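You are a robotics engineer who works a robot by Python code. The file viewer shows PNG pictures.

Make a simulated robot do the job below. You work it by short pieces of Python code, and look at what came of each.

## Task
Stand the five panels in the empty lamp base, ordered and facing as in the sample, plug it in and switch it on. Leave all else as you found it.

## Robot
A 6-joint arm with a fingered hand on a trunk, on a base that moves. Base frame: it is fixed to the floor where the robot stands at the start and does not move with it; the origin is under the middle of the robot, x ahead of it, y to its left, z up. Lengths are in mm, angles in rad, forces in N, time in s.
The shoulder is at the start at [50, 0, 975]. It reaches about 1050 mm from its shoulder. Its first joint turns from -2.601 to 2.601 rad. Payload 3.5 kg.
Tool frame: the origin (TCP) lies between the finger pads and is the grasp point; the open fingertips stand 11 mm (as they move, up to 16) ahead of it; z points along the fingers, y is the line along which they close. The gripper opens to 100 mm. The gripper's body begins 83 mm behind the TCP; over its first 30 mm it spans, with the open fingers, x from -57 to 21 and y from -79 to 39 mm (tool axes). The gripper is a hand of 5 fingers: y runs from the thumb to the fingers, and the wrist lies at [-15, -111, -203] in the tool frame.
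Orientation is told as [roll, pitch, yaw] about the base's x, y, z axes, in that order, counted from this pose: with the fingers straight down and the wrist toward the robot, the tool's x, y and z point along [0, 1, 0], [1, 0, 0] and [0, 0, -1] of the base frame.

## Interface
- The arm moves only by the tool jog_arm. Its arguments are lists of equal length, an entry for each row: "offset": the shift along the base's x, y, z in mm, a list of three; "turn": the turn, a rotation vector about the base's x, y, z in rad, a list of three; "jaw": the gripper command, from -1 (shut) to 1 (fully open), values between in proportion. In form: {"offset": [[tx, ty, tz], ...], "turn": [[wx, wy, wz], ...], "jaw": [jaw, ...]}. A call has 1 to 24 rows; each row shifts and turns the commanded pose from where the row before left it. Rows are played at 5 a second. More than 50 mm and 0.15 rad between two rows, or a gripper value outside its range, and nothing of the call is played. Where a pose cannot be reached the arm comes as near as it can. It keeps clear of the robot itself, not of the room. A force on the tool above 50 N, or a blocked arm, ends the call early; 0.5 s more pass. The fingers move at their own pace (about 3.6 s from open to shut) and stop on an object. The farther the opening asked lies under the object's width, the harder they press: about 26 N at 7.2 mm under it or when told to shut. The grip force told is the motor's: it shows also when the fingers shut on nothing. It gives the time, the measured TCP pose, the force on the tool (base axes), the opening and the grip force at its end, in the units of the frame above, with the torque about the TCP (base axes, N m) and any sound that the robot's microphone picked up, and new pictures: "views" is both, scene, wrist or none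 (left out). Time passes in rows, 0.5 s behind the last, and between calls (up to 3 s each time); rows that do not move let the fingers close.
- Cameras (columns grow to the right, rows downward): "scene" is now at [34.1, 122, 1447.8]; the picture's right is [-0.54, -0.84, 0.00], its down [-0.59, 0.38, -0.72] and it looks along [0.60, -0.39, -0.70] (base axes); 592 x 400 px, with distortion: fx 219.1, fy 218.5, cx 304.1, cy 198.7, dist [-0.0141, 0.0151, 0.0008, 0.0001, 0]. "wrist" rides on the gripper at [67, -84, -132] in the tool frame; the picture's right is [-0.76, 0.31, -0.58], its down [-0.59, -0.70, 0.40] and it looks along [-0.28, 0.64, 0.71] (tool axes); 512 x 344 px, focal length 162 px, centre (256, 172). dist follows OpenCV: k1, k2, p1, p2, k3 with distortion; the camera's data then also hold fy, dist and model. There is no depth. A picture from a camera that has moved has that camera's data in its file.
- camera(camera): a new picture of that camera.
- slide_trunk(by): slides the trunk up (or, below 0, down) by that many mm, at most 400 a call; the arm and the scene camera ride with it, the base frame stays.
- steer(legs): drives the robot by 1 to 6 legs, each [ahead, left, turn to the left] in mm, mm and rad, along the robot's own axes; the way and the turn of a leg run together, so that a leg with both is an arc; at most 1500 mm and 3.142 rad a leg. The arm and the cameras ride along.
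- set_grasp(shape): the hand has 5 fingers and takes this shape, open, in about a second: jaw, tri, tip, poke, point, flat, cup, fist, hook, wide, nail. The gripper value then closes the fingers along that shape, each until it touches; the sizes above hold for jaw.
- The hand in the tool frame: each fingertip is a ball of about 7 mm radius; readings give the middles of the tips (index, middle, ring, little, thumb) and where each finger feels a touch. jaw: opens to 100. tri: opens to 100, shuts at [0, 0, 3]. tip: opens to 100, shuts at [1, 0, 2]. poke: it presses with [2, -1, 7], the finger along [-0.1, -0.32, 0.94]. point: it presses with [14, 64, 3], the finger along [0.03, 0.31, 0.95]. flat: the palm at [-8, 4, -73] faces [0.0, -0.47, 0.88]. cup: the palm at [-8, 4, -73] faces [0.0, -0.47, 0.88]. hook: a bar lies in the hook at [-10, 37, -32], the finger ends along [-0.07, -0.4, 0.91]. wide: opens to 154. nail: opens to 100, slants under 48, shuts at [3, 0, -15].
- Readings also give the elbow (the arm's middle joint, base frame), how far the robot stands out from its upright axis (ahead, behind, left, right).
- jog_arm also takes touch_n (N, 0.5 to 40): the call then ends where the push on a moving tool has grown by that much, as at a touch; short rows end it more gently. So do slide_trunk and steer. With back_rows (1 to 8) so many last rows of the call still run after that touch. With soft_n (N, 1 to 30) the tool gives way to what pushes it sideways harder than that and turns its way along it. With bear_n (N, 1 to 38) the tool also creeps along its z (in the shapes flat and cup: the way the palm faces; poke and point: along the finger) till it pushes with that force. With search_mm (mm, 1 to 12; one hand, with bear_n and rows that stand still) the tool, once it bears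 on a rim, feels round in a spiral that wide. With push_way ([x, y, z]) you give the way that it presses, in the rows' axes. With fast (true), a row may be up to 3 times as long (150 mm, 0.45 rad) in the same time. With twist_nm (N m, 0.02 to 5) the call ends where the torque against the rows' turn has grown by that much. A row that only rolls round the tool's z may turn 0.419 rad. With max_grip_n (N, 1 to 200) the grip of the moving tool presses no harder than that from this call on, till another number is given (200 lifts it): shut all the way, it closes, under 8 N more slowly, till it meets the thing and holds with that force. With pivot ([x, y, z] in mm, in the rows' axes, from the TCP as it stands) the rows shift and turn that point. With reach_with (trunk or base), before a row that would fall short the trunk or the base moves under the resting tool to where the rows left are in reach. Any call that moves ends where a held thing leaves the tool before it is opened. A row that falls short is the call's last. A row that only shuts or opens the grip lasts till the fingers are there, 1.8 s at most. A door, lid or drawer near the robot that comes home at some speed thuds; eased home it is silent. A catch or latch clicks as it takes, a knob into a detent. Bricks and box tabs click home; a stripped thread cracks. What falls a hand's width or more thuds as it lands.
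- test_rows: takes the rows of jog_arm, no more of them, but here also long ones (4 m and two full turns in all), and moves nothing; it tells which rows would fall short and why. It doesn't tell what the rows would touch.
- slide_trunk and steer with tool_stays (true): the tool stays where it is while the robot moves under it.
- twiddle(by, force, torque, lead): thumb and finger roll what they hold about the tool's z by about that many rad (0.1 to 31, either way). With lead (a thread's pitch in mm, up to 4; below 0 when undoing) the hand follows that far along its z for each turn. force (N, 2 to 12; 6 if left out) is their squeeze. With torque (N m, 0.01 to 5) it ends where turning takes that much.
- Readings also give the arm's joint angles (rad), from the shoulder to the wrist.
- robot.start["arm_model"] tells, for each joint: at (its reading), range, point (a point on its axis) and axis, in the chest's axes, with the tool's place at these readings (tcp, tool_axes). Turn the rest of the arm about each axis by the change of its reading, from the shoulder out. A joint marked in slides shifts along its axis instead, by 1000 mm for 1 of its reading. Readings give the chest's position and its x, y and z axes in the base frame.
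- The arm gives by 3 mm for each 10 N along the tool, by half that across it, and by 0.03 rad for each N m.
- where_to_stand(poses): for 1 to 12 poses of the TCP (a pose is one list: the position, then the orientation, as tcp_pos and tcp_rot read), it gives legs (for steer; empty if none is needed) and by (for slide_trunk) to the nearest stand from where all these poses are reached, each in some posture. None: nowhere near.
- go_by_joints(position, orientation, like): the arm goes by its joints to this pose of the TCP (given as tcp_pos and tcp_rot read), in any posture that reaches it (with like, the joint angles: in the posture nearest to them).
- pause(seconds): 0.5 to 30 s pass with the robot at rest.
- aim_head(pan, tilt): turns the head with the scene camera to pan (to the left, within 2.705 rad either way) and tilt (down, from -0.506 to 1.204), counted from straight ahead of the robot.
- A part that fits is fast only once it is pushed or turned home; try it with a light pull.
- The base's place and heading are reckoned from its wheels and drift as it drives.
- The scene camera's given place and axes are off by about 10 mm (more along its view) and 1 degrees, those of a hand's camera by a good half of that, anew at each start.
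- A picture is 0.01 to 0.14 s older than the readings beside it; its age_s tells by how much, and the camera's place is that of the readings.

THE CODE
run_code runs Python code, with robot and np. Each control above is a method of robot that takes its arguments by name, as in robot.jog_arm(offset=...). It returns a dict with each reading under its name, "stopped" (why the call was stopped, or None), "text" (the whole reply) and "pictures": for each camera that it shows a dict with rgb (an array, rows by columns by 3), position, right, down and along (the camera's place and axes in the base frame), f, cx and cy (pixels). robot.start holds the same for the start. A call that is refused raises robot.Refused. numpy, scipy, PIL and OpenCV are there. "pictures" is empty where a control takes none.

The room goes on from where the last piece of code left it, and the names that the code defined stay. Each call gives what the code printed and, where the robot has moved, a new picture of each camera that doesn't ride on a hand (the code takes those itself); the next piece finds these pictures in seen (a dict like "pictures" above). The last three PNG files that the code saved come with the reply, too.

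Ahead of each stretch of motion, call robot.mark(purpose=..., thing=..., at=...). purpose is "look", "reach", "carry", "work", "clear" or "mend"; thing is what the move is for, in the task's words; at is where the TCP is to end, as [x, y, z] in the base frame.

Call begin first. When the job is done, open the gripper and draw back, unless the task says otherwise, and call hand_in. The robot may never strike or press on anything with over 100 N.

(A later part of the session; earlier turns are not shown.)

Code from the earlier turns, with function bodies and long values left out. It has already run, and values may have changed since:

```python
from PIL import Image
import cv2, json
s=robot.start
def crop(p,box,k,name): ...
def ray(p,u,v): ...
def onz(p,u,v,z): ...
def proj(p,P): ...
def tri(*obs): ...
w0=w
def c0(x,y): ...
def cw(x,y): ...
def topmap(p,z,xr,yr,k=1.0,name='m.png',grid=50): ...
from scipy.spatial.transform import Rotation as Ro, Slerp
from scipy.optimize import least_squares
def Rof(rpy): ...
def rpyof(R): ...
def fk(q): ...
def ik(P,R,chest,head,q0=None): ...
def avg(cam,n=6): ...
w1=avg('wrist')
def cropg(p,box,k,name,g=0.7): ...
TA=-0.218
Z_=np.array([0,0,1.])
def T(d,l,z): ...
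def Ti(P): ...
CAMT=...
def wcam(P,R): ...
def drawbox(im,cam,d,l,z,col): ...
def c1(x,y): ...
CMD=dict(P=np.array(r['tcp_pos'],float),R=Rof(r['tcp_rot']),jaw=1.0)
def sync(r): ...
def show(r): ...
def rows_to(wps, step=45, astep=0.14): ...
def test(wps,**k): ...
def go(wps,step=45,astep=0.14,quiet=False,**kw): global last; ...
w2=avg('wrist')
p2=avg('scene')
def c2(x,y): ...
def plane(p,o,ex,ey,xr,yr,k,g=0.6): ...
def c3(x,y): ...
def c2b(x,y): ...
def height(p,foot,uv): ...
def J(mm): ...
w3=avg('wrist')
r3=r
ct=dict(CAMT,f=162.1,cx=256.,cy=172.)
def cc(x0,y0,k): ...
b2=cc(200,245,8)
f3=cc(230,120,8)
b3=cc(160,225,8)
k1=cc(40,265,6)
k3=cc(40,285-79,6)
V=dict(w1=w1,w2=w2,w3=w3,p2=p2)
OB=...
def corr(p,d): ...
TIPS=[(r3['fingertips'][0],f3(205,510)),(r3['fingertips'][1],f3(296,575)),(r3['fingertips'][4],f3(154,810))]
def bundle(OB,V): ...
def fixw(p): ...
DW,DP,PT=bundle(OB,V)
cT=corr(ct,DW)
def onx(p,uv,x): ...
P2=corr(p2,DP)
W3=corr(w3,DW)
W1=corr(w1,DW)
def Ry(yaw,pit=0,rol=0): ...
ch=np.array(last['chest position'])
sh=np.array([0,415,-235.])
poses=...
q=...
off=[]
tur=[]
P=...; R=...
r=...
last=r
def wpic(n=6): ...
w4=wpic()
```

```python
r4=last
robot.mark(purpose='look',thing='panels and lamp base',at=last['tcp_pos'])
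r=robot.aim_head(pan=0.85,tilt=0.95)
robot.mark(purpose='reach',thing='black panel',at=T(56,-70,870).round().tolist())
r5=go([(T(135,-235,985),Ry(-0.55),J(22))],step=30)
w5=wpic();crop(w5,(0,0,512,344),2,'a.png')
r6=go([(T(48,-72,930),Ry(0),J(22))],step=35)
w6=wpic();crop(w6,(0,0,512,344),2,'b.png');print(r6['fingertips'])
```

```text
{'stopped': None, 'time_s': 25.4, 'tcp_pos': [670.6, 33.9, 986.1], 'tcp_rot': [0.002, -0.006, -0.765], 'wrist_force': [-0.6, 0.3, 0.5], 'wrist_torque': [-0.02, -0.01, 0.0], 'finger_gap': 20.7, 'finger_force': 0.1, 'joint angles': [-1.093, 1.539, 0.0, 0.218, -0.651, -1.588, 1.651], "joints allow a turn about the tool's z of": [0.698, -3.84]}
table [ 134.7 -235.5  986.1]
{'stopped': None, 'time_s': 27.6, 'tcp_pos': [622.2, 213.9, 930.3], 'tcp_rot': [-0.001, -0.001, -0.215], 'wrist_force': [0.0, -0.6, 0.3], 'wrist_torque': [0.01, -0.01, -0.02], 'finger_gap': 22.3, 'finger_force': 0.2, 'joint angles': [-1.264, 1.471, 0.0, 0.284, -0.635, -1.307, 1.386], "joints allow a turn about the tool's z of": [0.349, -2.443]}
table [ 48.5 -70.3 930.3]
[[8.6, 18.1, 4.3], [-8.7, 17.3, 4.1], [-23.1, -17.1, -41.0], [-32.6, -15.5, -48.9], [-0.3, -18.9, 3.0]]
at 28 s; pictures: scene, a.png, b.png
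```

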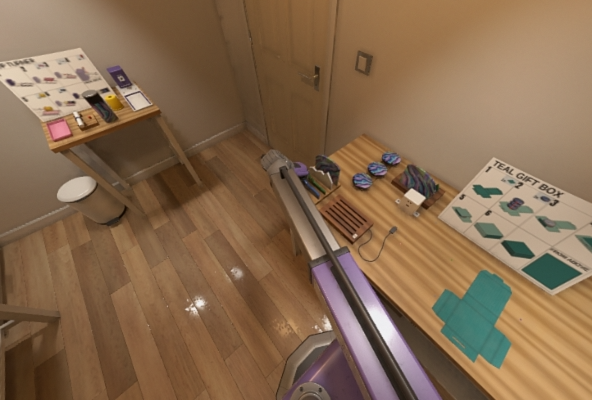

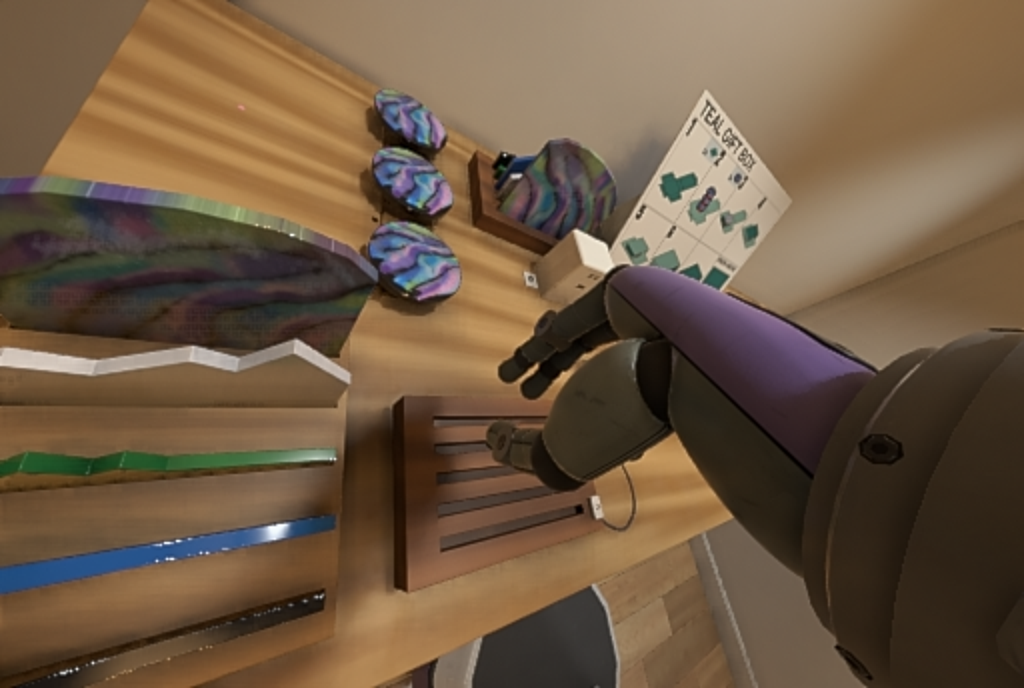

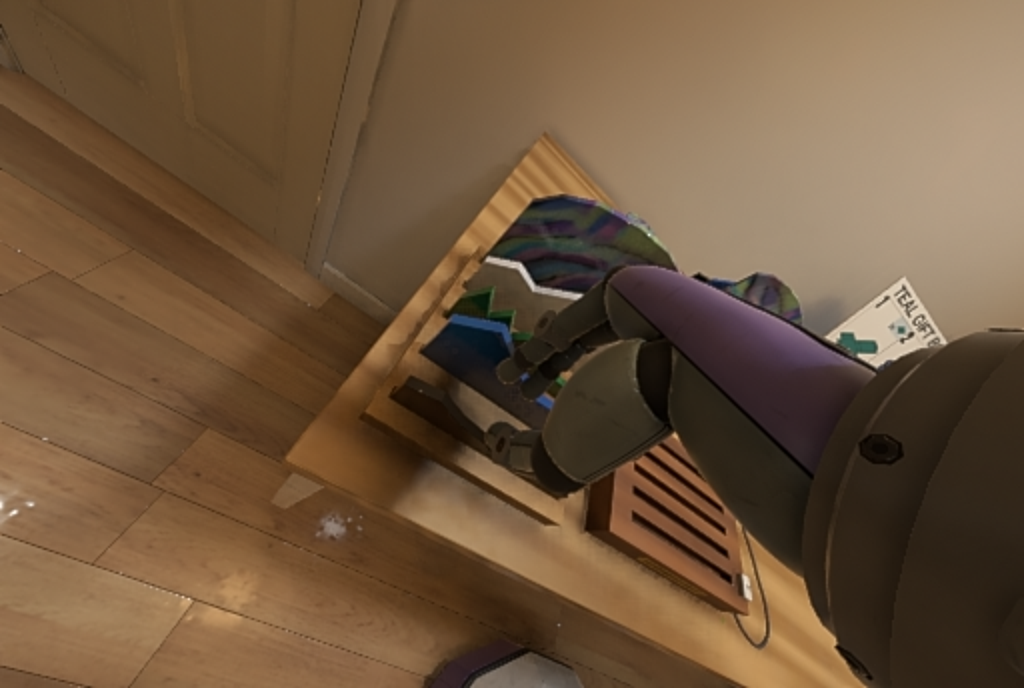

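```python
cropg(w5,(185,185,325,305),8,'a.png',0.65)
cropg(w6,(260,210,400,330),8,'b.png',0.65)
cropg(w4,(160,225,310,344),8,'c.png',0.65)
```

```text
at 28 s; pictures: a.png, b.png, c.png
```

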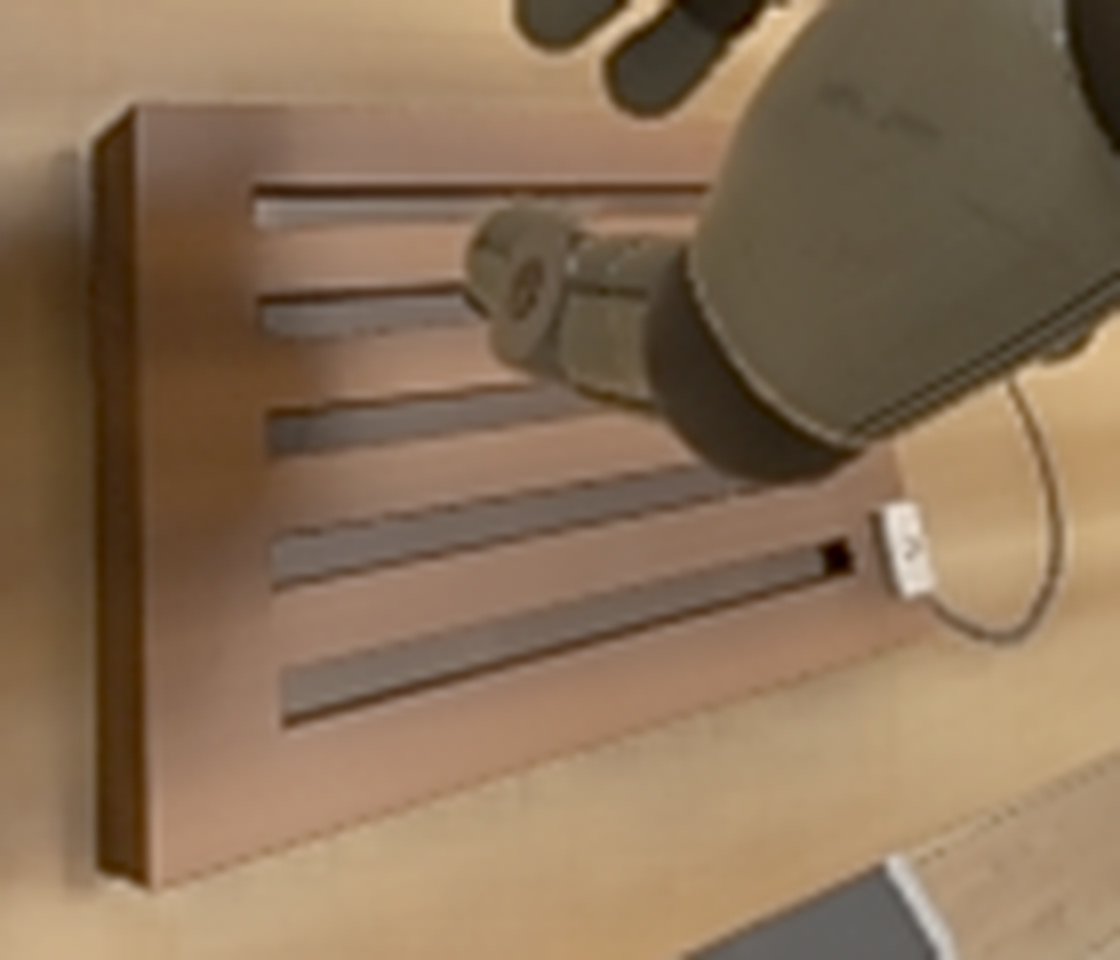

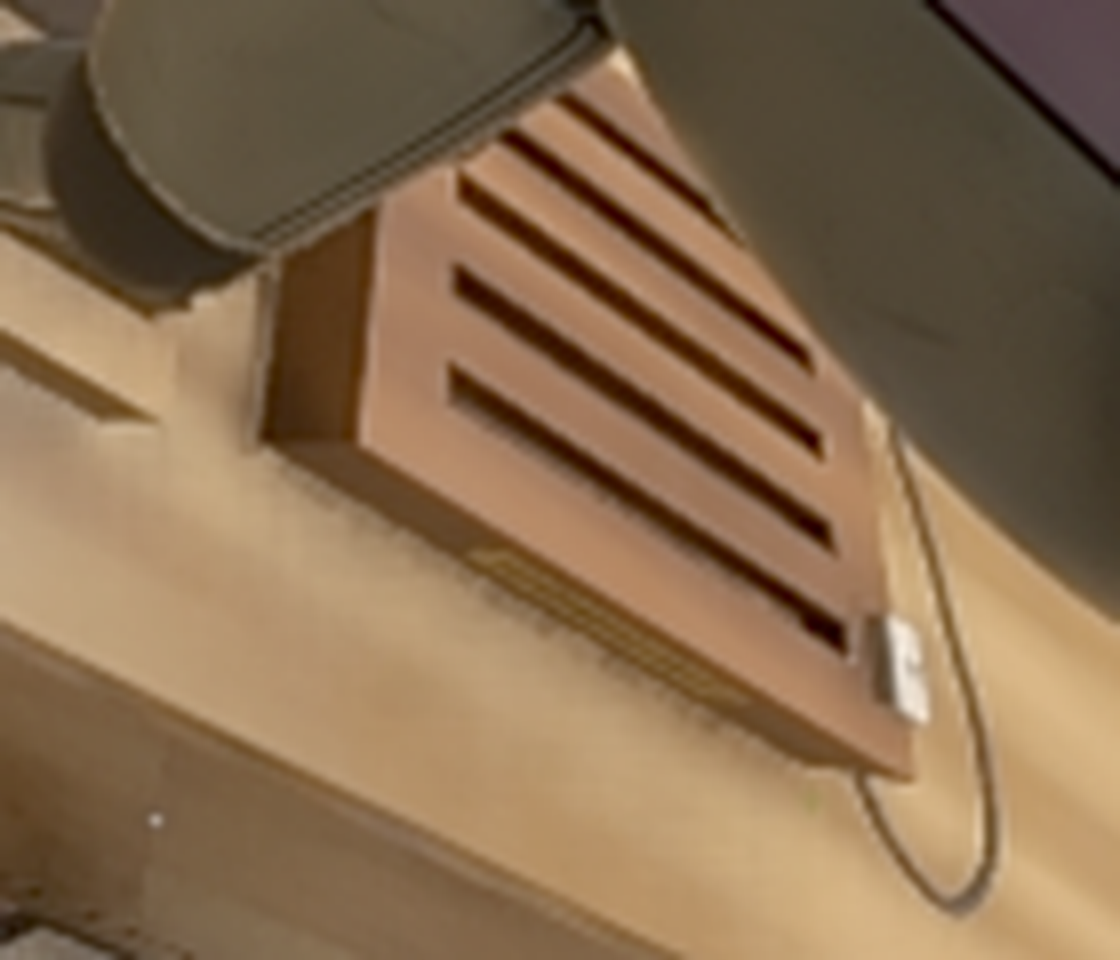

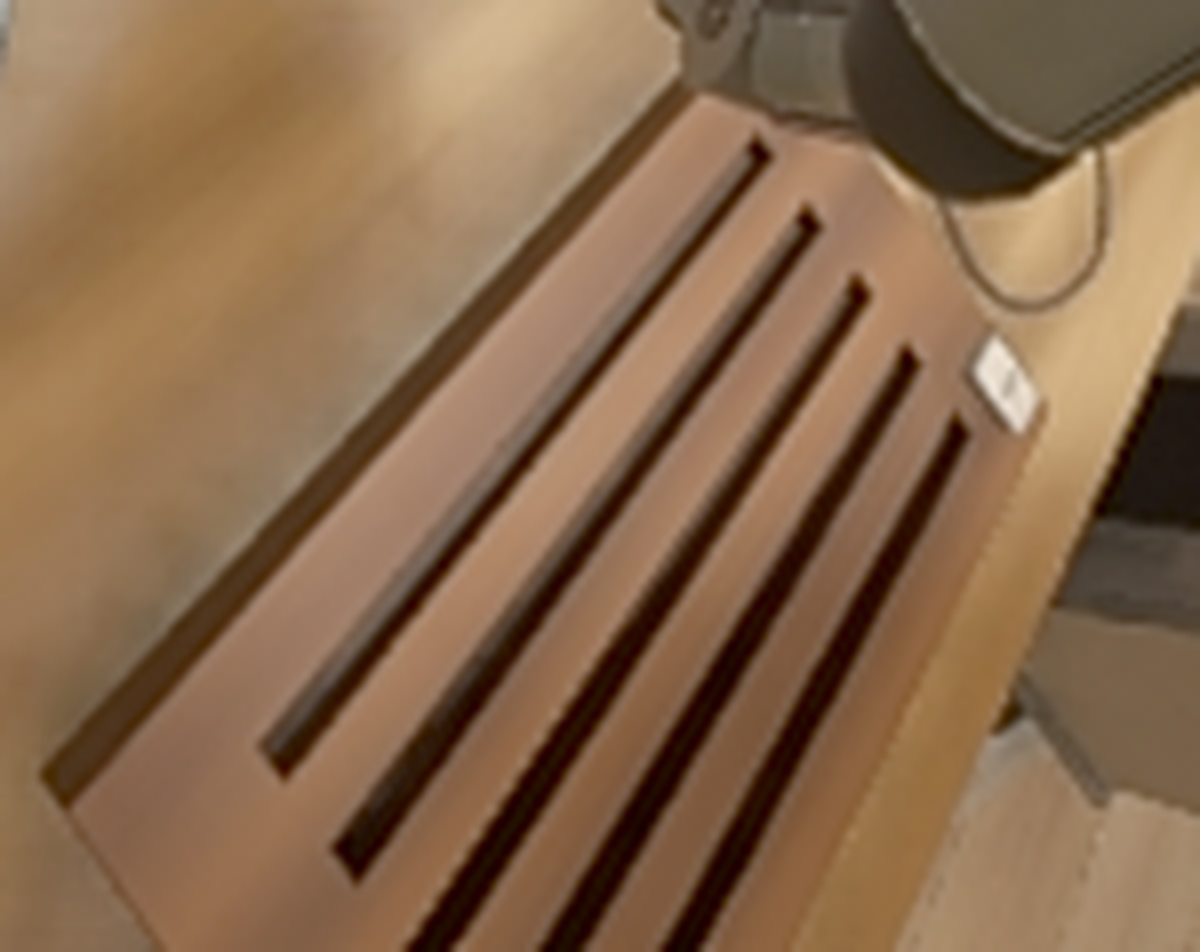

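```python
cropg(w5,(0,160,200,344),6,'a.png',0.6)
cropg(w6,(170,115,310,270),7,'b.png',0.5)
cropg(w5,(170,35,400,175),5,'c.png',0.65)
```

```text
at 28 s; pictures: a.png, b.png, c.png
```

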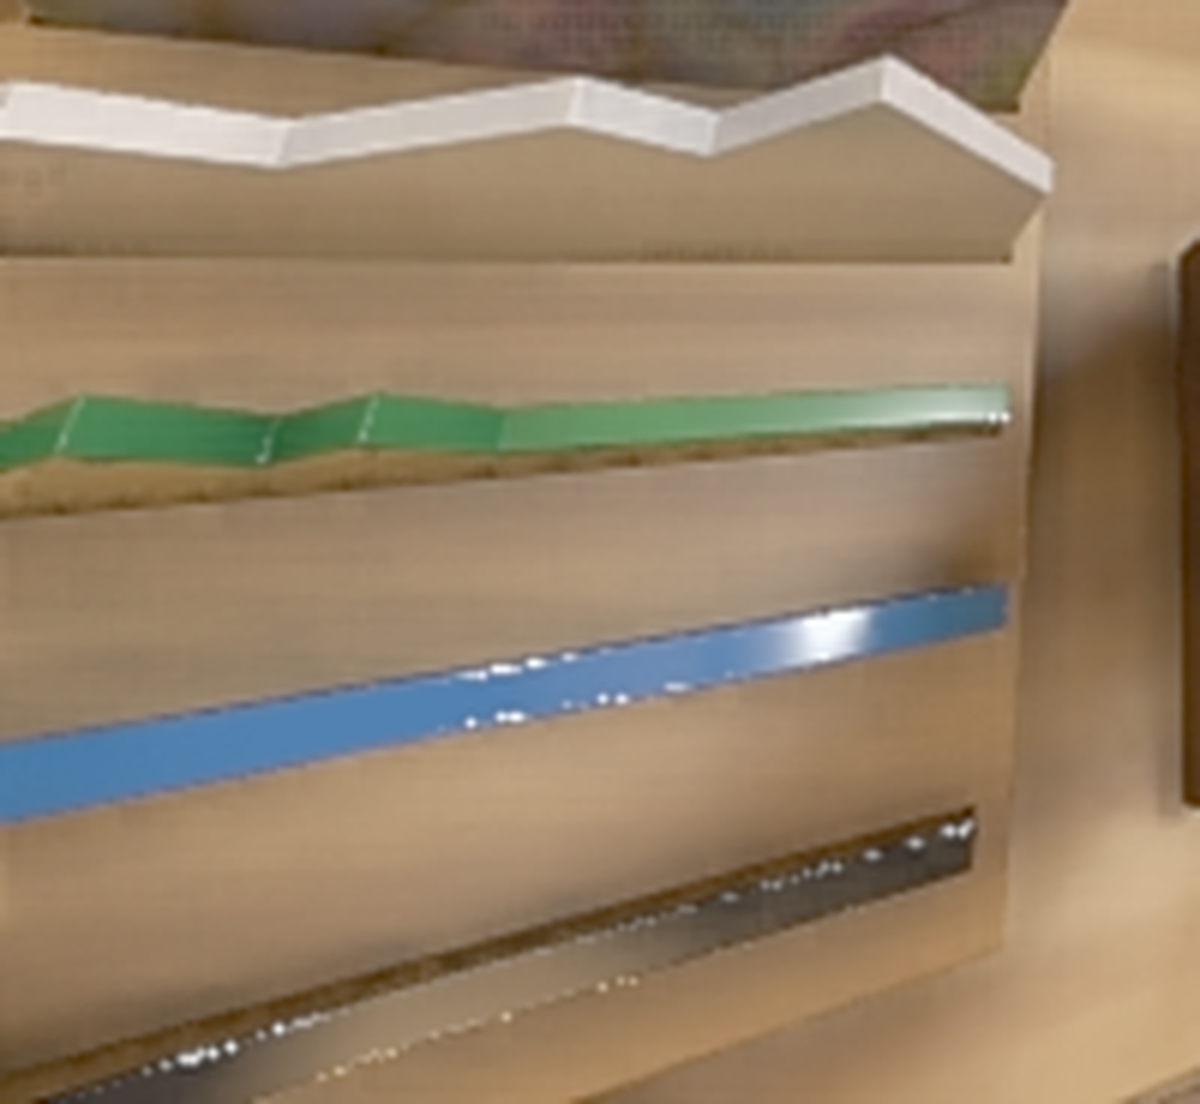

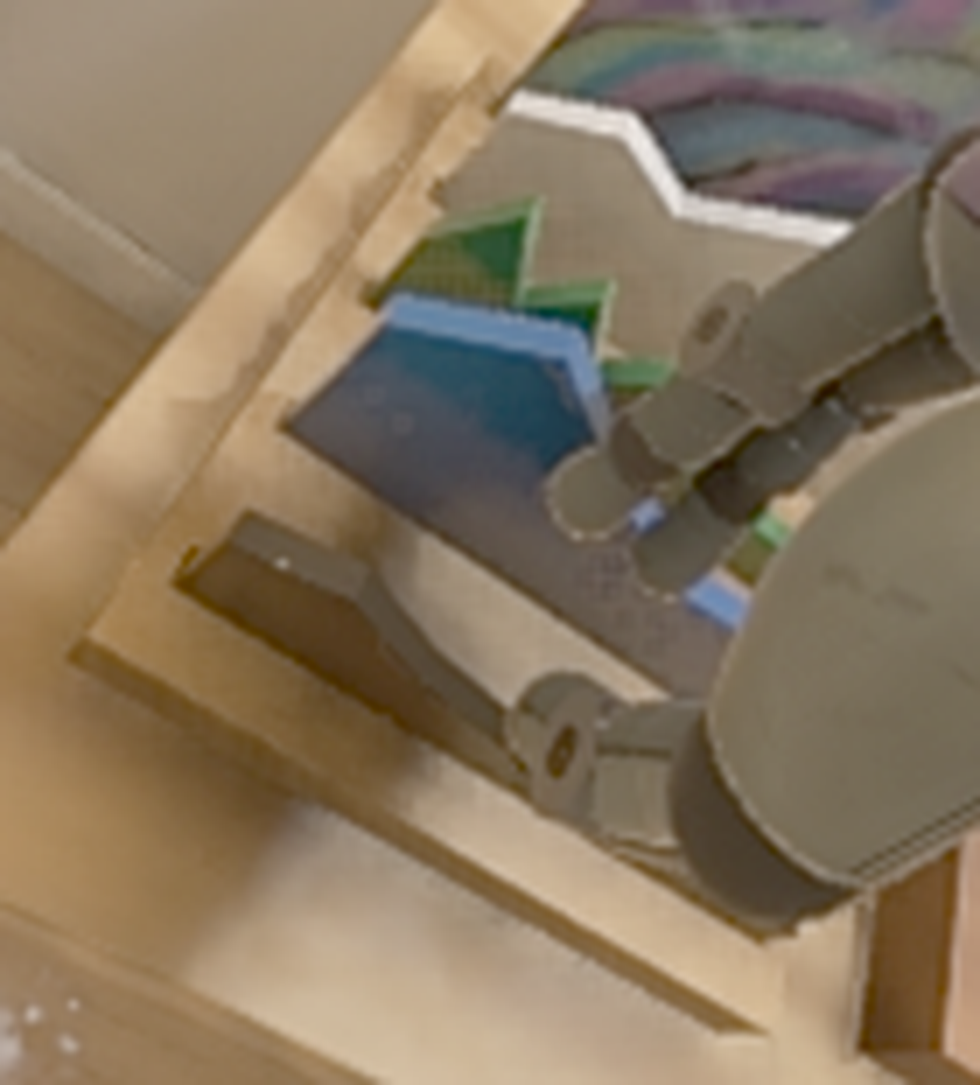

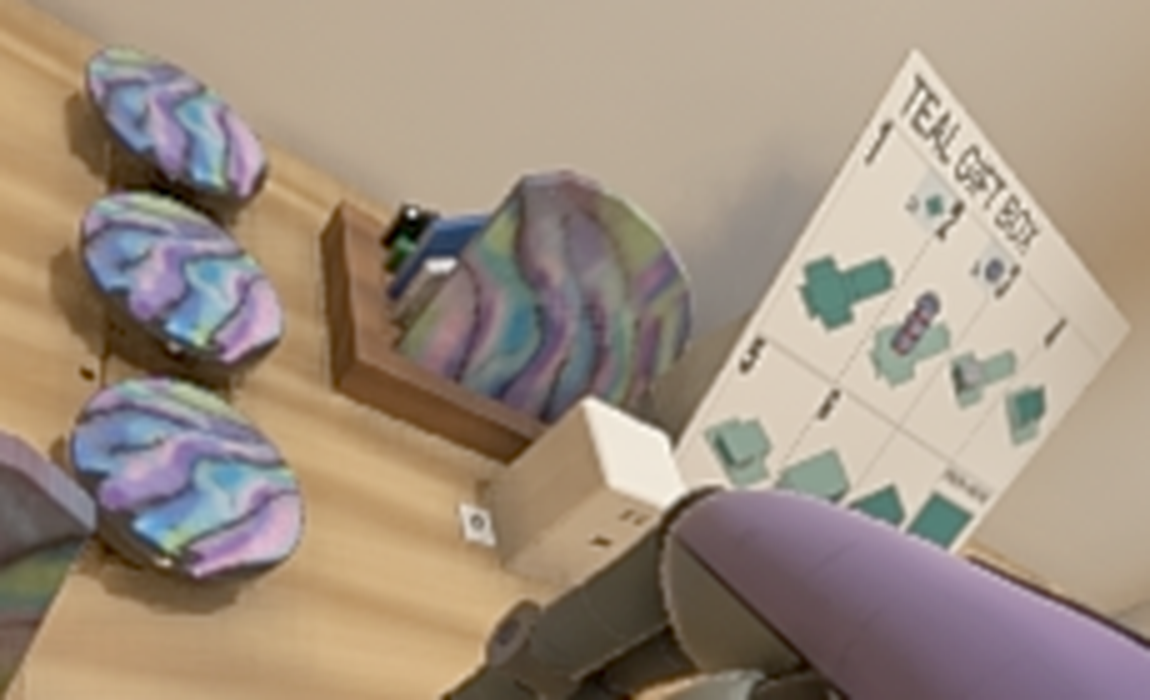

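```python
V.update(w4=w4,w5=w5,w6=w6);OLD={'w1','w2','w3','p2'}
M=dict(bd=112.,bl=-316.,bz=868.,by=0.015,bD=65.,bL=100.,sL=76.,sW=4.2,sp=22.,tz=838.,sdep=12.,rd=134.,rl=-95.,rz=856.,ry=0.01,rD=100.,rL=82.,qL=76.,qW=4.2,qp=40.)
def loc(m,o,d,l,z):
    c,s_=np.cos(m[o+'y']),np.sin(m[o+'y']);return T(m[o+'d']+c*d-s_*l,m[o+'l']+s_*d+c*l,z)
def mp(m,k):
    t=k[0]
    if t=='B': return loc(m,'b',k[1]*m['bD'],k[2]*m['bL'],m['bz'] if k[3] else m['tz'])
    if t=='R': return loc(m,'r',k[1]*m['rD'],k[2]*m['rL'],m['rz'] if k[3] else m['tz'])
    if t=='S': return loc(m,'b',(k[1]-2)*m['sp']+k[2]*m['sW'],k[3]*m['sL'],m['bz'])
    if t=='F': return loc(m,'b',(k[1]-2)*m['sp']+k[2]*m['sW'],k[3]*m['sL'],m['bz']-m['sdep'])
    if t=='Q': return loc(m,'r',(k[1]-2)*m['qp']+k[2]*m['qW'],k[3]*m['qL'],m['rz'])
a5=cc(185,185,8);b6=cc(260,210,8);r5c=cc(0,160,6);r6c=cc(170,115,7);c5=cc(170,35,5)
MO=[('w5',('B',1,1,1),a5(135,103)),('w5',('B',-1,1,1),a5(150,891)),('w5',('B',1,1,0),a5(91,146)),('w5',('B',-1,1,0),a5(97,871)),
('w5',('S',4,1,1),a5(251,184)),('w5',('S',3,1,1),a5(257,296)),('w5',('S',2,1,1),a5(265,412)),('w5',('S',2,-1,1),a5(268,459)),('w5',('S',1,-1,1),a5(274,591)),('w5',('S',0,-1,1),a5(282,729)),('w5',('S',0,1,-1),a5(845,538)),('w5',('S',0,-1,-1),a5(855,569)),('w5',('F',0,0,-1),a5(823,561)),
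('w6',('B',-1,1,1),b6(359,442)),('w6',('B',-1,1,0),b6(260,441)),('w6',('B',-1,-1,1),b6(915,781)),('w6',('S',0,1,1),b6(449,362)),('w6',('S',0,-1,1),b6(448,403)),('w6',('S',1,1,1),b6(453,260)),('w6',('S',1,-1,1),b6(453,296)),('w6',('S',2,1,1),b6(457,167)),('w6',('S',2,-1,1),b6(457,200)),
('w6',('S',0,-1,-1),b6(849,660)),('w6',('S',0,1,-1),b6(845,622)),('w6',('S',1,-1,-1),b6(837,558)),('w6',('S',1,1,-1),b6(831,524)),('w6',('S',2,-1,-1),b6(826,465)),('w6',('S',3,-1,-1),b6(816,380)),
('w4',('B',1,1,1),b3(68,809)),('w4',('B',1,1,0),b3(37,773)),('w4',('S',4,1,1),b3(257,746)),('w4',('S',4,-1,1),b3(284,782)),('w4',('S',3,1,1),b3(329,850)),('w4',('S',3,-1,1),b3(357,887)),
('w4',('S',4,1,-1),b3(757,131)),('w4',('S',4,-1,-1),b3(775,155)),('w4',('S',3,1,-1),b3(807,201)),('w4',('S',3,-1,-1),b3(824,225)),('w4',('S',2,1,-1),b3(857,271)),('w4',('S',2,-1,-1),b3(873,294)),('w4',('S',1,1,-1),b3(906,340)),('w4',('S',1,-1,-1),b3(922,363)),('w4',('S',0,1,-1),b3(955,409)),('w4',('S',0,-1,-1),b3(971,432)),
('w3',('B',1,1,1),b3(83,772)),('w3',('B',1,1,0),b3(53,741)),('w3',('S',4,1,1),b3(268,716)),('w3',('S',4,-1,1),b3(295,750)),('w3',('S',3,-1,1),b3(368,852)),('w3',('S',2,1,1),b3(412,917)),('w3',('S',4,-1,-1),b3(777,138)),('w3',('S',2,-1,-1),b3(875,280)),('w3',('S',0,-1,-1),b3(973,417)),
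('w2',('B',1,-1,1),b2(806,625)),('w2',('B',1,-1,0),b2(722,657)),('p2',('B',1,-1,1),c1(350,719)),('p2',('B',1,1,1),c3(604,270)),
('w1',('R',1,-1,1),k1(963,334)),('w1',('R',1,1,1),k1(303,85)),('w3',('R',1,-1,1),k3(418,657)),('w3',('R',1,-1,0),k3(421,642)),('w1',('Q',4,1,-1),k1(913,403)),('w1',('Q',4,1,1),k1(263,178)),('w3',('Q',4,1,-1),k3(423,757)),
('p2',('R',-1,1,1),c3(193,797)),('p2',('R',-1,-1,1),c3(613,568)),
('w6',('R',-1,1,1),r6c(88,636)),('w6',('R',-1,1,0),r6c(63,659)),('w6',('R',-1,-1,1),r6c(770,1035)),('w6',('R',-1,-1,0),r6c(718,1034)),('w6',('Q',0,-1,1),r6c(169,580)),('w6',('Q',0,1,1),r6c(192,545)),('w6',('Q',1,-1,1),r6c(279,428)),('w6',('Q',2,-1,1),r6c(361,300)),('w6',('Q',0,-1,-1),r6c(765,944)),
('w5',('Q',4,-1,-1),r5c(1019,112)),('w5',('Q',3,-1,-1),r5c(1010,262)),('w5',('Q',2,-1,-1),r5c(1000,437)),('w5',('Q',0,1,-1),r5c(975,803)),('w5',('R',-1,-1,1),r5c(1002,945)),('w5',('Q',4,-1,1),r5c(25,22)),
]
OB2={k:list(v) for k,v in OB.items() if k not in('rBR','rsl','bBR','bBL')}
OB2['sFR'].append(('w5',c5(345,202)));OB2['sBR'].append(('w5',c5(357,359)));OB2['sBRb'].append(('w5',c5(334,388)));OB2['sFRb'].append(('w5',c5(320,238)))
OB2['soBL'].append(('w5',c5(585,397)));OB2['soBR'].append(('w5',c5(668,434)));OB2['soFL'].append(('w5',c5(609,485)))
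OB2['tab1'].append(('w5',c5(459,502)));OB2['tab2'].append(('w5',c5(466,540)))
OB2['cardTL']=[('w5',c5(914,47)),('w6',cw(904,276)),('w2',cw(531,156)),('p2',c1(280,128))]
OB2['tBL']=[('w6',cw(545,133)),('w1',cw(431,242))]
def pj(C,X):
    if C.get('dist') is not None: return proj(C,X)[0]
    d=X-C['position'];z=d@C['along'];return np.array([C['cx']+C['f']*(d@C['right'])/z,C['cy']+C['f']*(d@C['down'])/z]).T
PRI={}
def bundle2(verbose=True):
    global M,DW,DP,PT,CAM
    names=list(OB2);X0=np.array([tri(*[(V[v],*uv) for v,uv in OB2[n]])[0] for n in names]);vn=list(V);mk=list(M)
    n0=16;n1=n0+6*len(vn);n2=n1+len(mk)
    def cams(x):
        dv=x[n0:n1].reshape(-1,6);C={}
        Rs=Ro.from_euler('z',x[15]).as_matrix();c=T(100,-300,0)
        for i,v in enumerate(vn):
            q=corr(V[v],(x[:6] if v[0]=='w' else x[6:12])+dv[i])
            if v in OLD:
                q['position']=c+Rs@(q['position']-c)+x[12:15]
                for k in('right','down','along'): q[k]=Rs@q[k]
            C[v]=q
        return C
    def f(x):
        C=cams(x);m=dict(zip(mk,x[n1:n2]));X=x[n2:].reshape(-1,3)
        e=[(pj(C[v],mp(m,k))-uv)/0.3 for v,k,uv in MO]
        e+=[(pj(C[v],X[i])-uv)/0.4 for i,n in enumerate(names) for v,uv in OB2[n]]
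        cT=corr(ct,x[:6]);e+=[(pj(cT,np.array(t))-uv)/1.0 for t,uv in TIPS]
        return np.r_[np.ravel(e),x[:6]/[4,4,5,.007,.007,.007],x[6:12]/[7,7,12,.012,.012,.012],x[12:16]/[8,8,1,.01],(x[n0:n1].reshape(-1,6)/[.4,.4,.4,.0015,.0015,.0015]).ravel(),[(m[k]-a)/b for k,(a,b) in PRI.items()]]
    o=least_squares(f,np.r_[DW,DP,np.zeros(n1-12),[M[k] for k in mk],X0.ravel()],loss='soft_l1',x_scale='jac',max_nfev=25)
    sd=np.sqrt(np.diag(np.linalg.inv(o.jac.T@o.jac)));x=o.x
    DW,DP=x[:6],x[6:12];M=dict(zip(mk,x[n1:n2]));PT=dict(zip(names,x[n2:].reshape(-1,3)));CAM=cams(x)
    print('dw',DW,sd[:6],'\ndp',DP,'stand',x[12:16],'rms',np.sqrt(np.mean(o.fun**2)))
    print({k:(round(float(M[k]),4 if k[1]=='y' else 2),round(float(s_),3)) for k,s_ in zip(mk,sd[n1:n2])})
    if verbose:
        for v,d in zip(vn,x[n0:n1].reshape(-1,6)): print(v,d[:3].round(2),(d[3:]*1000).round(1))
        for (v,k,uv) in MO:
            e=pj(CAM[v],mp(M,k))-uv
            if np.linalg.norm(e)>0.6: print(v,k,e)
bundle2()
for n in PT: print(n,Ti(PT[n]),[np.linalg.norm(pj(CAM[v],PT[n])-uv).round(1) for v,uv in OB2[n]])
```

```text
dw [-0.99  -0.615 -5.571 -0.     0.001  0.007] [0.76  0.83  1.66  0.003 0.003 0.003] 
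dp [-2.427  0.29   2.268  0.002 -0.014  0.01 ] stand [-0.344 -0.007  0.196 -0.   ] rms 1.1324522832012527
{'bd': (111.62, 0.877), 'bl': (-316.79, 1.137), 'bz': (867.9, 1.665), 'by': (0.0125, 0.004), 'bD': (65.63, 0.281), 'bL': (99.38, 0.371), 'sL': (75.42, 0.281), 'sW': (3.98, 0.097), 'sp': (22.11, 0.109), 'tz': (839.83, 1.783), 'sdep': (10.26, 0.985), 'rd': (132.68, 1.271), 'rl': (-94.71, 1.016), 'rz': (855.93, 1.721), 'ry': (0.0098, 0.004), 'rD': (100.53, 0.405), 'rL': (82.61, 0.34), 'qL': (76.48, 0.314), 'qW': (4.74, 0.232), 'qp': (40.24, 0.173)}
w1 [ 0.02  0.18 -0.25] [ 0.3 -2.2 -1.2]
w2 [-0.42 -0.13 -0.06] [-1.  -0.5  0.8]
w3 [ 0.29  0.3  -0.  ] [-1.5  1.6 -0.6]
p2 [ 0.01 -0.03 -0.07] [-0.7  0.9  0.4]
w4 [-0.71 -0.57  0.07] [ 1.3 -1.3  3.1]
w5 [-0.52 -0.42  0.46] [0.3 0.1 4. ]
w6 [ 0.15 -0.77  0.74] [2.5 0.2 0.1]
w5 ('B', 1, 1, 0) [-0.122 -0.661]
w5 ('F', 0, 0, -1) [-0.02  -0.748]
w3 ('B', 1, 1, 1) [0.319 0.944]
w3 ('S', 4, -1, -1) [-0.015  0.674]
w2 ('B', 1, -1, 1) [0.759 0.067]
p2 ('B', 1, -1, 1) [-1.084 -1.133]
w1 ('R', 1, -1, 1) [ 0.693 -0.243]
w3 ('Q', 4, 1, -1) [ 0.102 -0.657]
p2 ('R', -1, -1, 1) [ 0.017 -1.103]
w6 ('R', -1, 1, 0) [ 0.695 -0.106]
w6 ('R', -1, -1, 0) [ 0.627 -0.128]
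w6 ('Q', 1, -1, 1) [-0.833 -0.277]
w6 ('Q', 0, -1, -1) [-0.017  0.604]
w5 ('Q', 2, -1, -1) [-0.347 -0.695]
w5 ('Q', 4, -1, 1) [0.738 0.379]
sFR [ 563.5 -332.3  862.9] [np.float64(0.3), np.float64(0.5), np.float64(0.5), np.float64(0.6)]
sFRb [ 563.3 -331.6  837.4] [np.float64(0.2), np.float64(0.9), np.float64(0.4)]
sBR [ 430.8 -325.6  865.2] [np.float64(0.0), np.float64(0.0), np.float64(1.8), np.float64(0.3)]
sBRb [ 437.6 -330.7  833.4] [np.float64(1.4), np.float64(1.3), np.float64(0.9)]
lab [ 596.9 -372.7  836.2] [np.float64(0.1), np.float64(0.5)]
tab1 [ 380.5 -404.5  838. ] [np.float64(0.4), np.float64(0.1), np.float64(0.4), np.float64(0.3)]
tab2 [ 355.8 -404.5  837.6] [np.float64(0.3), np.float64(0.2), np.float64(0.5), np.float64(0.3)]
soBL [ 400.9 -433.7  918.9] [np.float64(0.4), np.float64(0.6), np.float64(1.6), np.float64(1.1)]
soBR [ 399.8 -498.7  922.8] [np.float64(0.5), np.float64(0.6), np.float64(0.5), np.float64(0.5)]
soFR [ 342.  -504.4  919.3] [np.float64(0.4), np.float64(0.3), np.float64(2.3)]
soFL [ 339.1 -428.1  923.3] [np.float64(0.4), np.float64(0.6), np.float64(0.8), np.float64(1.2), np.float64(0.3)]
plugtail [ 205.6 -485.4  842.8] [np.float64(0.4), np.float64(0.5), np.float64(0.4)]
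cardBR [  428.2 -1014.3   833.5] [np.float64(0.4), np.float64(0.5), np.float64(1.4)]
cardTL [ 575.1 -576.1 1101.1] [np.float64(0.3), np.float64(0.9), np.float64(0.9), np.float64(0.8)]
tBL [641.   12.8 828.2] [np.float64(0.5), np.float64(0.4)]
at 28 s; pictures: none, as the robot has not moved
```

```python
def Rcam(w):
    U,_,Vt=np.linalg.svd(np.array([w['right'],w['down'],w['along']]).T);return U@Vt
RcT=Rcam(CAMT)
for n,w,r in [('0',w0,s),('3',w3,r3),('4',w4,r4),('5',w5,r5),('6',w6,r6)]:
    R=Rof(r['tcp_rot']);P=np.array(r['tcp_pos'])
    a,b=fk(r['joint angles']);C=np.array(r['chest axes']).T;Pf=C@a+r['chest position'];Rf=C@b
    print(n,'cam in tool',R.T@(w['position']-P),1000*Ro.from_matrix(R.T@Rcam(w)@RcT.T).as_rotvec(),'| in fk',Rf.T@(w['position']-Pf),1000*Ro.from_matrix(Rf.T@Rcam(w)@RcT.T).as_rotvec(),r['chest position'],r['robot x, y, heading'])
x=robot.camera(camera='wrist');print({k:v for k,v in x.items() if k!='pictures'})
import inspect
_ls=least_squares
def least_squares(f,x0,**k):
    if k.get('loss')=='soft_l1':
        o=_ls(f,x0,method='lm',x_scale='jac',diff_step=None) if False else None
        x=np.array(x0,float)
        for it in range(10):
            e=f(x);Jm=np.array([(f(x+1e-5*np.eye(len(x))[i])-e)/1e-5 for i in range(len(x))]).T
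            wt=(1+e**2/1.5)**-0.25 if it else np.ones(len(e))
            dx=np.linalg.lstsq(Jm*wt[:,None],-e*wt,rcond=None)[0];x+=dx
            if it>2 and np.abs(dx).max()<0.05: break
        class O:pass
        o=O();o.x=x;o.fun=f(x);o.jac=Jm*wt[:,None];return o
    return _ls(f,x0,**k)
bundle2()
for n in PT: print(n,Ti(PT[n]),[float(np.linalg.norm(pj(CAM[v],PT[n])-uv).round(1)) for v,uv in OB2[n]])
```

```text
0 cam in tool [  66.164  -86.065 -132.347] [-0.  0. -0.] | in fk [  69.336  -84.337 -131.39 ] [ 0.595 -2.138  0.921] [1.0, 0.6, 974.2] [1.3, -0.5, 0.002]
3 cam in tool [  65.993  -84.385 -131.558] [ 1.648 -0.529  7.245] | in fk [  67.002  -85.761 -131.12 ] [-0.255 -3.658  4.379] [180.1, -18.5, 974.2] [177.1, -21.6, -0.21]
4 cam in tool [  65.399  -84.57  -131.385] [0.859 0.861 3.313] | in fk [  67.36   -85.533 -130.071] [ 0.491 -2.758  3.939] [84.9, -427.4, 1210.6] [80.3, -425.8, -0.215]
5 cam in tool [  65.801  -84.727 -131.179] [ 0.826 -2.237  3.102] | in fk [  68.079  -83.845 -129.618] [ 2.667 -3.134  3.009] [84.1, -426.2, 1211.9] [80.4, -425.6, -0.215]
6 cam in tool [  66.597  -85.681 -131.452] [ 3.991 -1.019  4.278] | in fk [  67.79   -85.119 -128.937] [ 2.491 -3.313  4.162] [84.0, -425.9, 1211.9] [80.4, -425.6, -0.215]
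{'stopped': None, 'text': 'taken', 'taken': ''}
dw [-2.009  0.127 -6.394  0.002  0.006  0.006] [0.654 0.698 1.293 0.002 0.002 0.002] 
dp [ -7.426 -10.581   2.083  -0.007  -0.01    0.   ] stand [-3.383 -0.138  0.586  0.003] rms 0.795314665594814
{'bd': (109.43, 0.591), 'bl': (-317.53, 0.77), 'bz': (868.94, 1.304), 'by': (0.0118, 0.003), 'bD': (65.55, 0.216), 'bL': (99.57, 0.283), 'sL': (75.66, 0.212), 'sW': (3.98, 0.085), 'sp': (22.1, 0.086), 'tz': (841.24, 1.383), 'sdep': (9.66, 0.908), 'rd': (130.15, 0.821), 'rl': (-95.34, 0.809), 'rz': (856.74, 1.37), 'ry': (0.0102, 0.003), 'rD': (100.02, 0.301), 'rL': (82.62, 0.248), 'qL': (76.37, 0.221), 'qW': (4.55, 0.161), 'qp': (40.03, 0.125)}
w1 [ 0.03 -0.16 -0.36] [ 0.1 -1.  -0.6]
w2 [-0.02 -0.11  0.13] [ 0.5 -0.   0.9]
w3 [-0.13  0.1   0.17] [-0.7  0.7 -0.2]
p2 [-0.02 -0.02  0.  ] [-0.1 -0.1  0. ]
w4 [-0.04 -0.1  -0.04] [ 0.6  0.  -0.1]
w5 [-0.21  0.31 -0.41] [-0.9  1.   0.3]
w6 [0.26 0.07 0.46] [ 0.2 -0.6  0. ]
w5 ('B', 1, 1, 0) [ 0.01  -0.713]
w4 ('B', 1, 1, 1) [0.068 0.634]
w3 ('B', 1, 1, 1) [0.234 0.675]
p2 ('B', 1, -1, 1) [-0.514 -0.402]
p2 ('B', 1, 1, 1) [0.414 0.525]
w1 ('R', 1, -1, 1) [ 0.636 -0.329]
w6 ('R', -1, 1, 0) [ 0.702 -0.187]
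w6 ('R', -1, -1, 0) [ 0.964 -0.076]
w6 ('Q', 1, -1, 1) [-0.813 -0.279]
w5 ('Q', 2, -1, -1) [-0.319 -0.596]
sFR [ 560.  -331.1  865. ] [0.1, 0.3, 0.7, 0.7]
sFRb [ 559.8 -330.4  840.4] [0.1, 0.3, 0.7]
sBR [ 428.  -325.1  866.8] [0.0, 0.2, 1.6, 0.2]
sBRb [ 426.9 -325.3  844.6] [0.4, 0.3, 0.7]
lab [ 593.5 -372.   837.5] [0.1, 0.3]
tab1 [ 377.9 -404.3  840.3] [0.1, 0.1, 0.4, 0.4]
tab2 [ 353.3 -404.3  839.9] [0.0, 0.1, 0.3, 0.2]
soBL [ 393.9 -425.2  927.5] [0.1, 0.2, 0.8, 0.1]
soBR [ 394.2 -492.3  929.4] [0.2, 0.9, 0.2, 0.1]
soFR [ 337.1 -492.   929.7] [0.2, 0.4, 0.4]
soFL [ 336.3 -426.9  926.2] [0.1, 0.4, 0.6, 1.4, 0.4]
plugtail [ 204.6 -484.5  846.5] [0.2, 0.4, 0.5]
cardBR [ 423.  -992.7  847. ] [0.2, 0.2, 0.2]
cardTL [ 572.  -572.8 1103.8] [0.2, 0.1, 0.0, 0.2]
tBL [633.   11.7 833. ] [0.1, 0.1]
at 28 s; pictures: none, as the robot has not moved
```

```python
PAIRS=[(w0,s),(w3,r3),(w4,r4),(w5,r5),(w6,r6)]
def updcam():
    global CAMT,ct,RcT
    ps=[Rof(r['tcp_rot']).T@(w['position']-r['tcp_pos']) for w,r in PAIRS]
    RcT=Ro.from_matrix([Rof(r['tcp_rot']).T@Rcam(w) for w,r in PAIRS]).mean().as_matrix()
    CAMT=dict(position=np.mean(ps,0),right=RcT[:,0],down=RcT[:,1],along=RcT[:,2]);ct=dict(CAMT,f=162.1,cx=255.5,cy=171.5)
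updcam()
def tcp_of(w):
    R=Rcam(w)@RcT.T;return w['position']-R@CAMT['position'],R
TIPS+= [(r6['fingertips'][0],r6c(592,494)),(r6['fingertips'][1],r6c(672,556))]
bundle2(False)
def onpanel(C,uv,i,side=-1):
    o,d=ray(C,*uv);P0=loc(M,'r',(i-2)*M['qp']+side*3.5,75,M['rz']);ex=loc(M,'r',0,-1,0)-loc(M,'r',0,0,0);n=np.cross(Z_,ex)
    X=o+d*((P0-o)@n)/(d@n)-P0;return (round(X@ex,1),round(X[2],1))
print('black',[onpanel(CAM['w6'],r6c(*u),0) for u in [(228,545),(352,597),(420,682),(500,750)]])
print('blue',[onpanel(CAM['w6'],r6c(*u),1) for u in [(385,323),(566,360),(597,438),(686,600),(735,630)]])
print('green',[onpanel(CAM['w6'],r6c(*u),2) for u in [(425,243),(530,213),(518,305),(600,305),(598,385),(665,388),(758,533)]])
print('white',[onpanel(CAM['w6'],r6c(*u),3) for u in [(505,110),(622,137),(672,214),(840,246)]],[onpanel(CAM['w5'],r5c(*u),3) for u in [(278,168),(567,124),(708,156),(881,101),(1047,195)]])
print('sky',[onpanel(CAM['w5'],cw(*u),4) for u in [(2,192),(100,197),(200,211),(300,240),(375,283)]])
print('black p2',[onpanel(CAM['p2'],c3(*u),0,1) for u in [(172,710),(225,665),(290,648),(360,618),(450,577),(570,517)]])
for u1,u2,z in [((1004,585),(1004,628),885),((881,101),(887,55),950),((567,124),(577,76),928),((278,168),(290,122),902)]:
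    print('thick',Ti(onz(CAM['w5'],*r5c(*u1),z)),Ti(onz(CAM['w5'],*r5c(*u2),z)))
print(Ti(tcp_of(w6)[0]),rpyof(tcp_of(w6)[1]),Ti(CMD['P']))
```

```text
dw [-2.284  0.204 -6.22   0.002  0.006  0.006] [0.576 0.598 1.222 0.002 0.002 0.002] 
dp [ -7.432 -10.406   2.099  -0.007  -0.01    0.   ] stand [-3.325 -0.109  0.578  0.003] rms 0.7922847074335452
{'bd': (109.45, 0.555), 'bl': (-317.51, 0.766), 'bz': (868.56, 1.201), 'by': (0.0117, 0.003), 'bD': (65.57, 0.21), 'bL': (99.61, 0.273), 'sL': (75.69, 0.205), 'sW': (3.98, 0.085), 'sp': (22.11, 0.085), 'tz': (840.85, 1.287), 'sdep': (9.65, 0.908), 'rd': (130.18, 0.802), 'rl': (-95.25, 0.77), 'rz': (856.35, 1.27), 'ry': (0.0102, 0.003), 'rD': (100.05, 0.291), 'rL': (82.64, 0.238), 'qL': (76.39, 0.212), 'qW': (4.55, 0.161), 'qp': (40.05, 0.121)}
black [(np.float64(1.0), np.float64(24.2)), (np.float64(22.2), np.float64(32.7)), (np.float64(44.6), np.float64(18.8)), (np.float64(67.7), np.float64(12.1))]
blue [(np.float64(0.3), np.float64(48.1)), (np.float64(26.8), np.float64(69.3)), (np.float64(42.5), np.float64(57.6)), (np.float64(85.6), np.float64(32.9)), (np.float64(98.3), np.float64(34.4))]
green [(np.float64(1.2), np.float64(27.9)), (np.float64(12.3), np.float64(53.7)), (np.float64(24.9), np.float64(30.4)), (np.float64(36.7), np.float64(45.8)), (np.float64(51.4), np.float64(25.6)), (np.float64(61.4), np.float64(38.2)), (np.float64(108.8), np.float64(18.2))]
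white [(np.float64(-0.8), np.float64(36.9)), (np.float64(22.5), np.float64(52.6)), (np.float64(44.0), np.float64(45.1)), (np.float64(75.6), np.float64(69.2))] [(np.float64(44.8), np.float64(44.6)), (np.float64(78.6), np.float64(71.0)), (np.float64(94.9), np.float64(60.6)), (np.float64(116.7), np.float64(90.7)), (np.float64(149.7), np.float64(48.7))]
sky [(np.float64(30.1), np.float64(110.2)), (np.float64(53.2), np.float64(120.4)), (np.float64(79.4), np.float64(127.1)), (np.float64(112.0), np.float64(125.7)), (np.float64(149.2), np.float64(106.4))]
black p2 [(np.float64(-0.5), np.float64(26.5)), (np.float64(23.1), np.float64(37.9)), (np.float64(41.3), np.float64(26.4)), (np.float64(65.6), np.float64(21.6)), (np.float64(99.4), np.float64(17.0)), (np.float64(149.2), np.float64(14.5))]
thick [  94.4 -170.2  885. ] [  87.  -170.7  885. ]
thick [ 165.9 -136.5  950. ] [ 174.  -136.4  950. ]
thick [166.5 -98.6 928. ] [174.5 -98.2 928. ]
thick [166.1 -65.  902. ] [173.5 -64.4 902. ]
[ 47.6 -69.8 930. ] [-0.001  0.002 -0.216] [ 48. -72. 930.]
at 28 s; pictures: none, as the robot has not moved
```

```python
def syncw(w): CMD['P'],CMD['R']=tcp_of(w)
def rep(w):
    P,R=tcp_of(w);e=rpyof(R);print('tcp',Ti(P),'rpy',np.round([e[0],e[1],(e[2]-TA+1.57)%(2*np.pi)-1.57],4).tolist())
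syncw(w6)
def rackP(i,x,h): return loc(M,'r',(i-2)*M['qp'],75-x,M['rz']+h)
G=rackP(0,42,15.2)
robot.mark(purpose='reach',thing='black panel',at=G.round().tolist())
r=go([(G+[0,0,20],Ry(M['ry']),None,20),(G,None,None,7)])
w7=wpic();rep(w7);PAIRS.append((w7,r));print(Ti(G))
def overlay(w,C,box,k,name,segs=(),pts=(),g=0.55):
    a=(255*(w['rgb']/255.)**g).astype(np.uint8)
    im=Image.fromarray(a).crop(box);im=np.array(im.resize((int(im.width*k),int(im.height*k)),Image.LANCZOS))
    f=lambda X:tuple((((pj(C,np.array(X))+.5-box[:2])*k-.5)*16).round().astype(int))
    for sg in segs: cv2.line(im,f(sg[0]),f(sg[1]),sg[2] if len(sg)>2 else (0,255,255),1,cv2.LINE_AA,4)
    for X in pts: cv2.circle(im,f(X),48,(255,0,0),1,cv2.LINE_AA,4)
    Image.fromarray(im).save(name)
def rect(t,i,col=(0,255,255)):
    c=[mp(M,(t,i,a,b)) for a,b in((1,1),(1,-1),(-1,-1),(-1,1))];return [(c[j],c[(j+1)%4],col) for j in range(4)]
def outer(t,col=(0,255,255)):
    c=[mp(M,(t,a,b,1)) for a,b in((1,1),(1,-1),(-1,-1),(-1,1))];return [(c[j],c[(j+1)%4],col) for j in range(4)]
P,R=tcp_of(w7)
overlay(w7,corr(w7,DW),(170,130,400,330),5,'a.png',rect('Q',0)+outer('R')+outer('B')+rect('S',0),[P+R@t for t in r['fingertips']])
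```

```text
{'stopped': None, 'time_s': 29.1, 'tcp_pos': [625.0, 219.5, 871.0], 'tcp_rot': [0.003, -0.011, -0.207], 'wrist_force': [-2.5, 0.5, 0.9], 'wrist_torque': [-0.02, -0.18, -0.04], 'finger_gap': 22.8, 'finger_force': 0.0, 'touch': [None, [-8.4, 50.1, -30.7], None, None, None], 'joint angles': [-1.267, 1.395, 0.0, 0.297, -0.661, -1.239, 1.436], "joints allow a turn about the tool's z of": [0.349, -2.269]}
table [ 50.1 -64.2 871. ]
tcp [ 48.2 -64.2 871. ] rpy [0.0003, -0.0094, 0.01]
[ 49.8 -63.1 871.5]
at 29 s; pictures: scene, a.png
```

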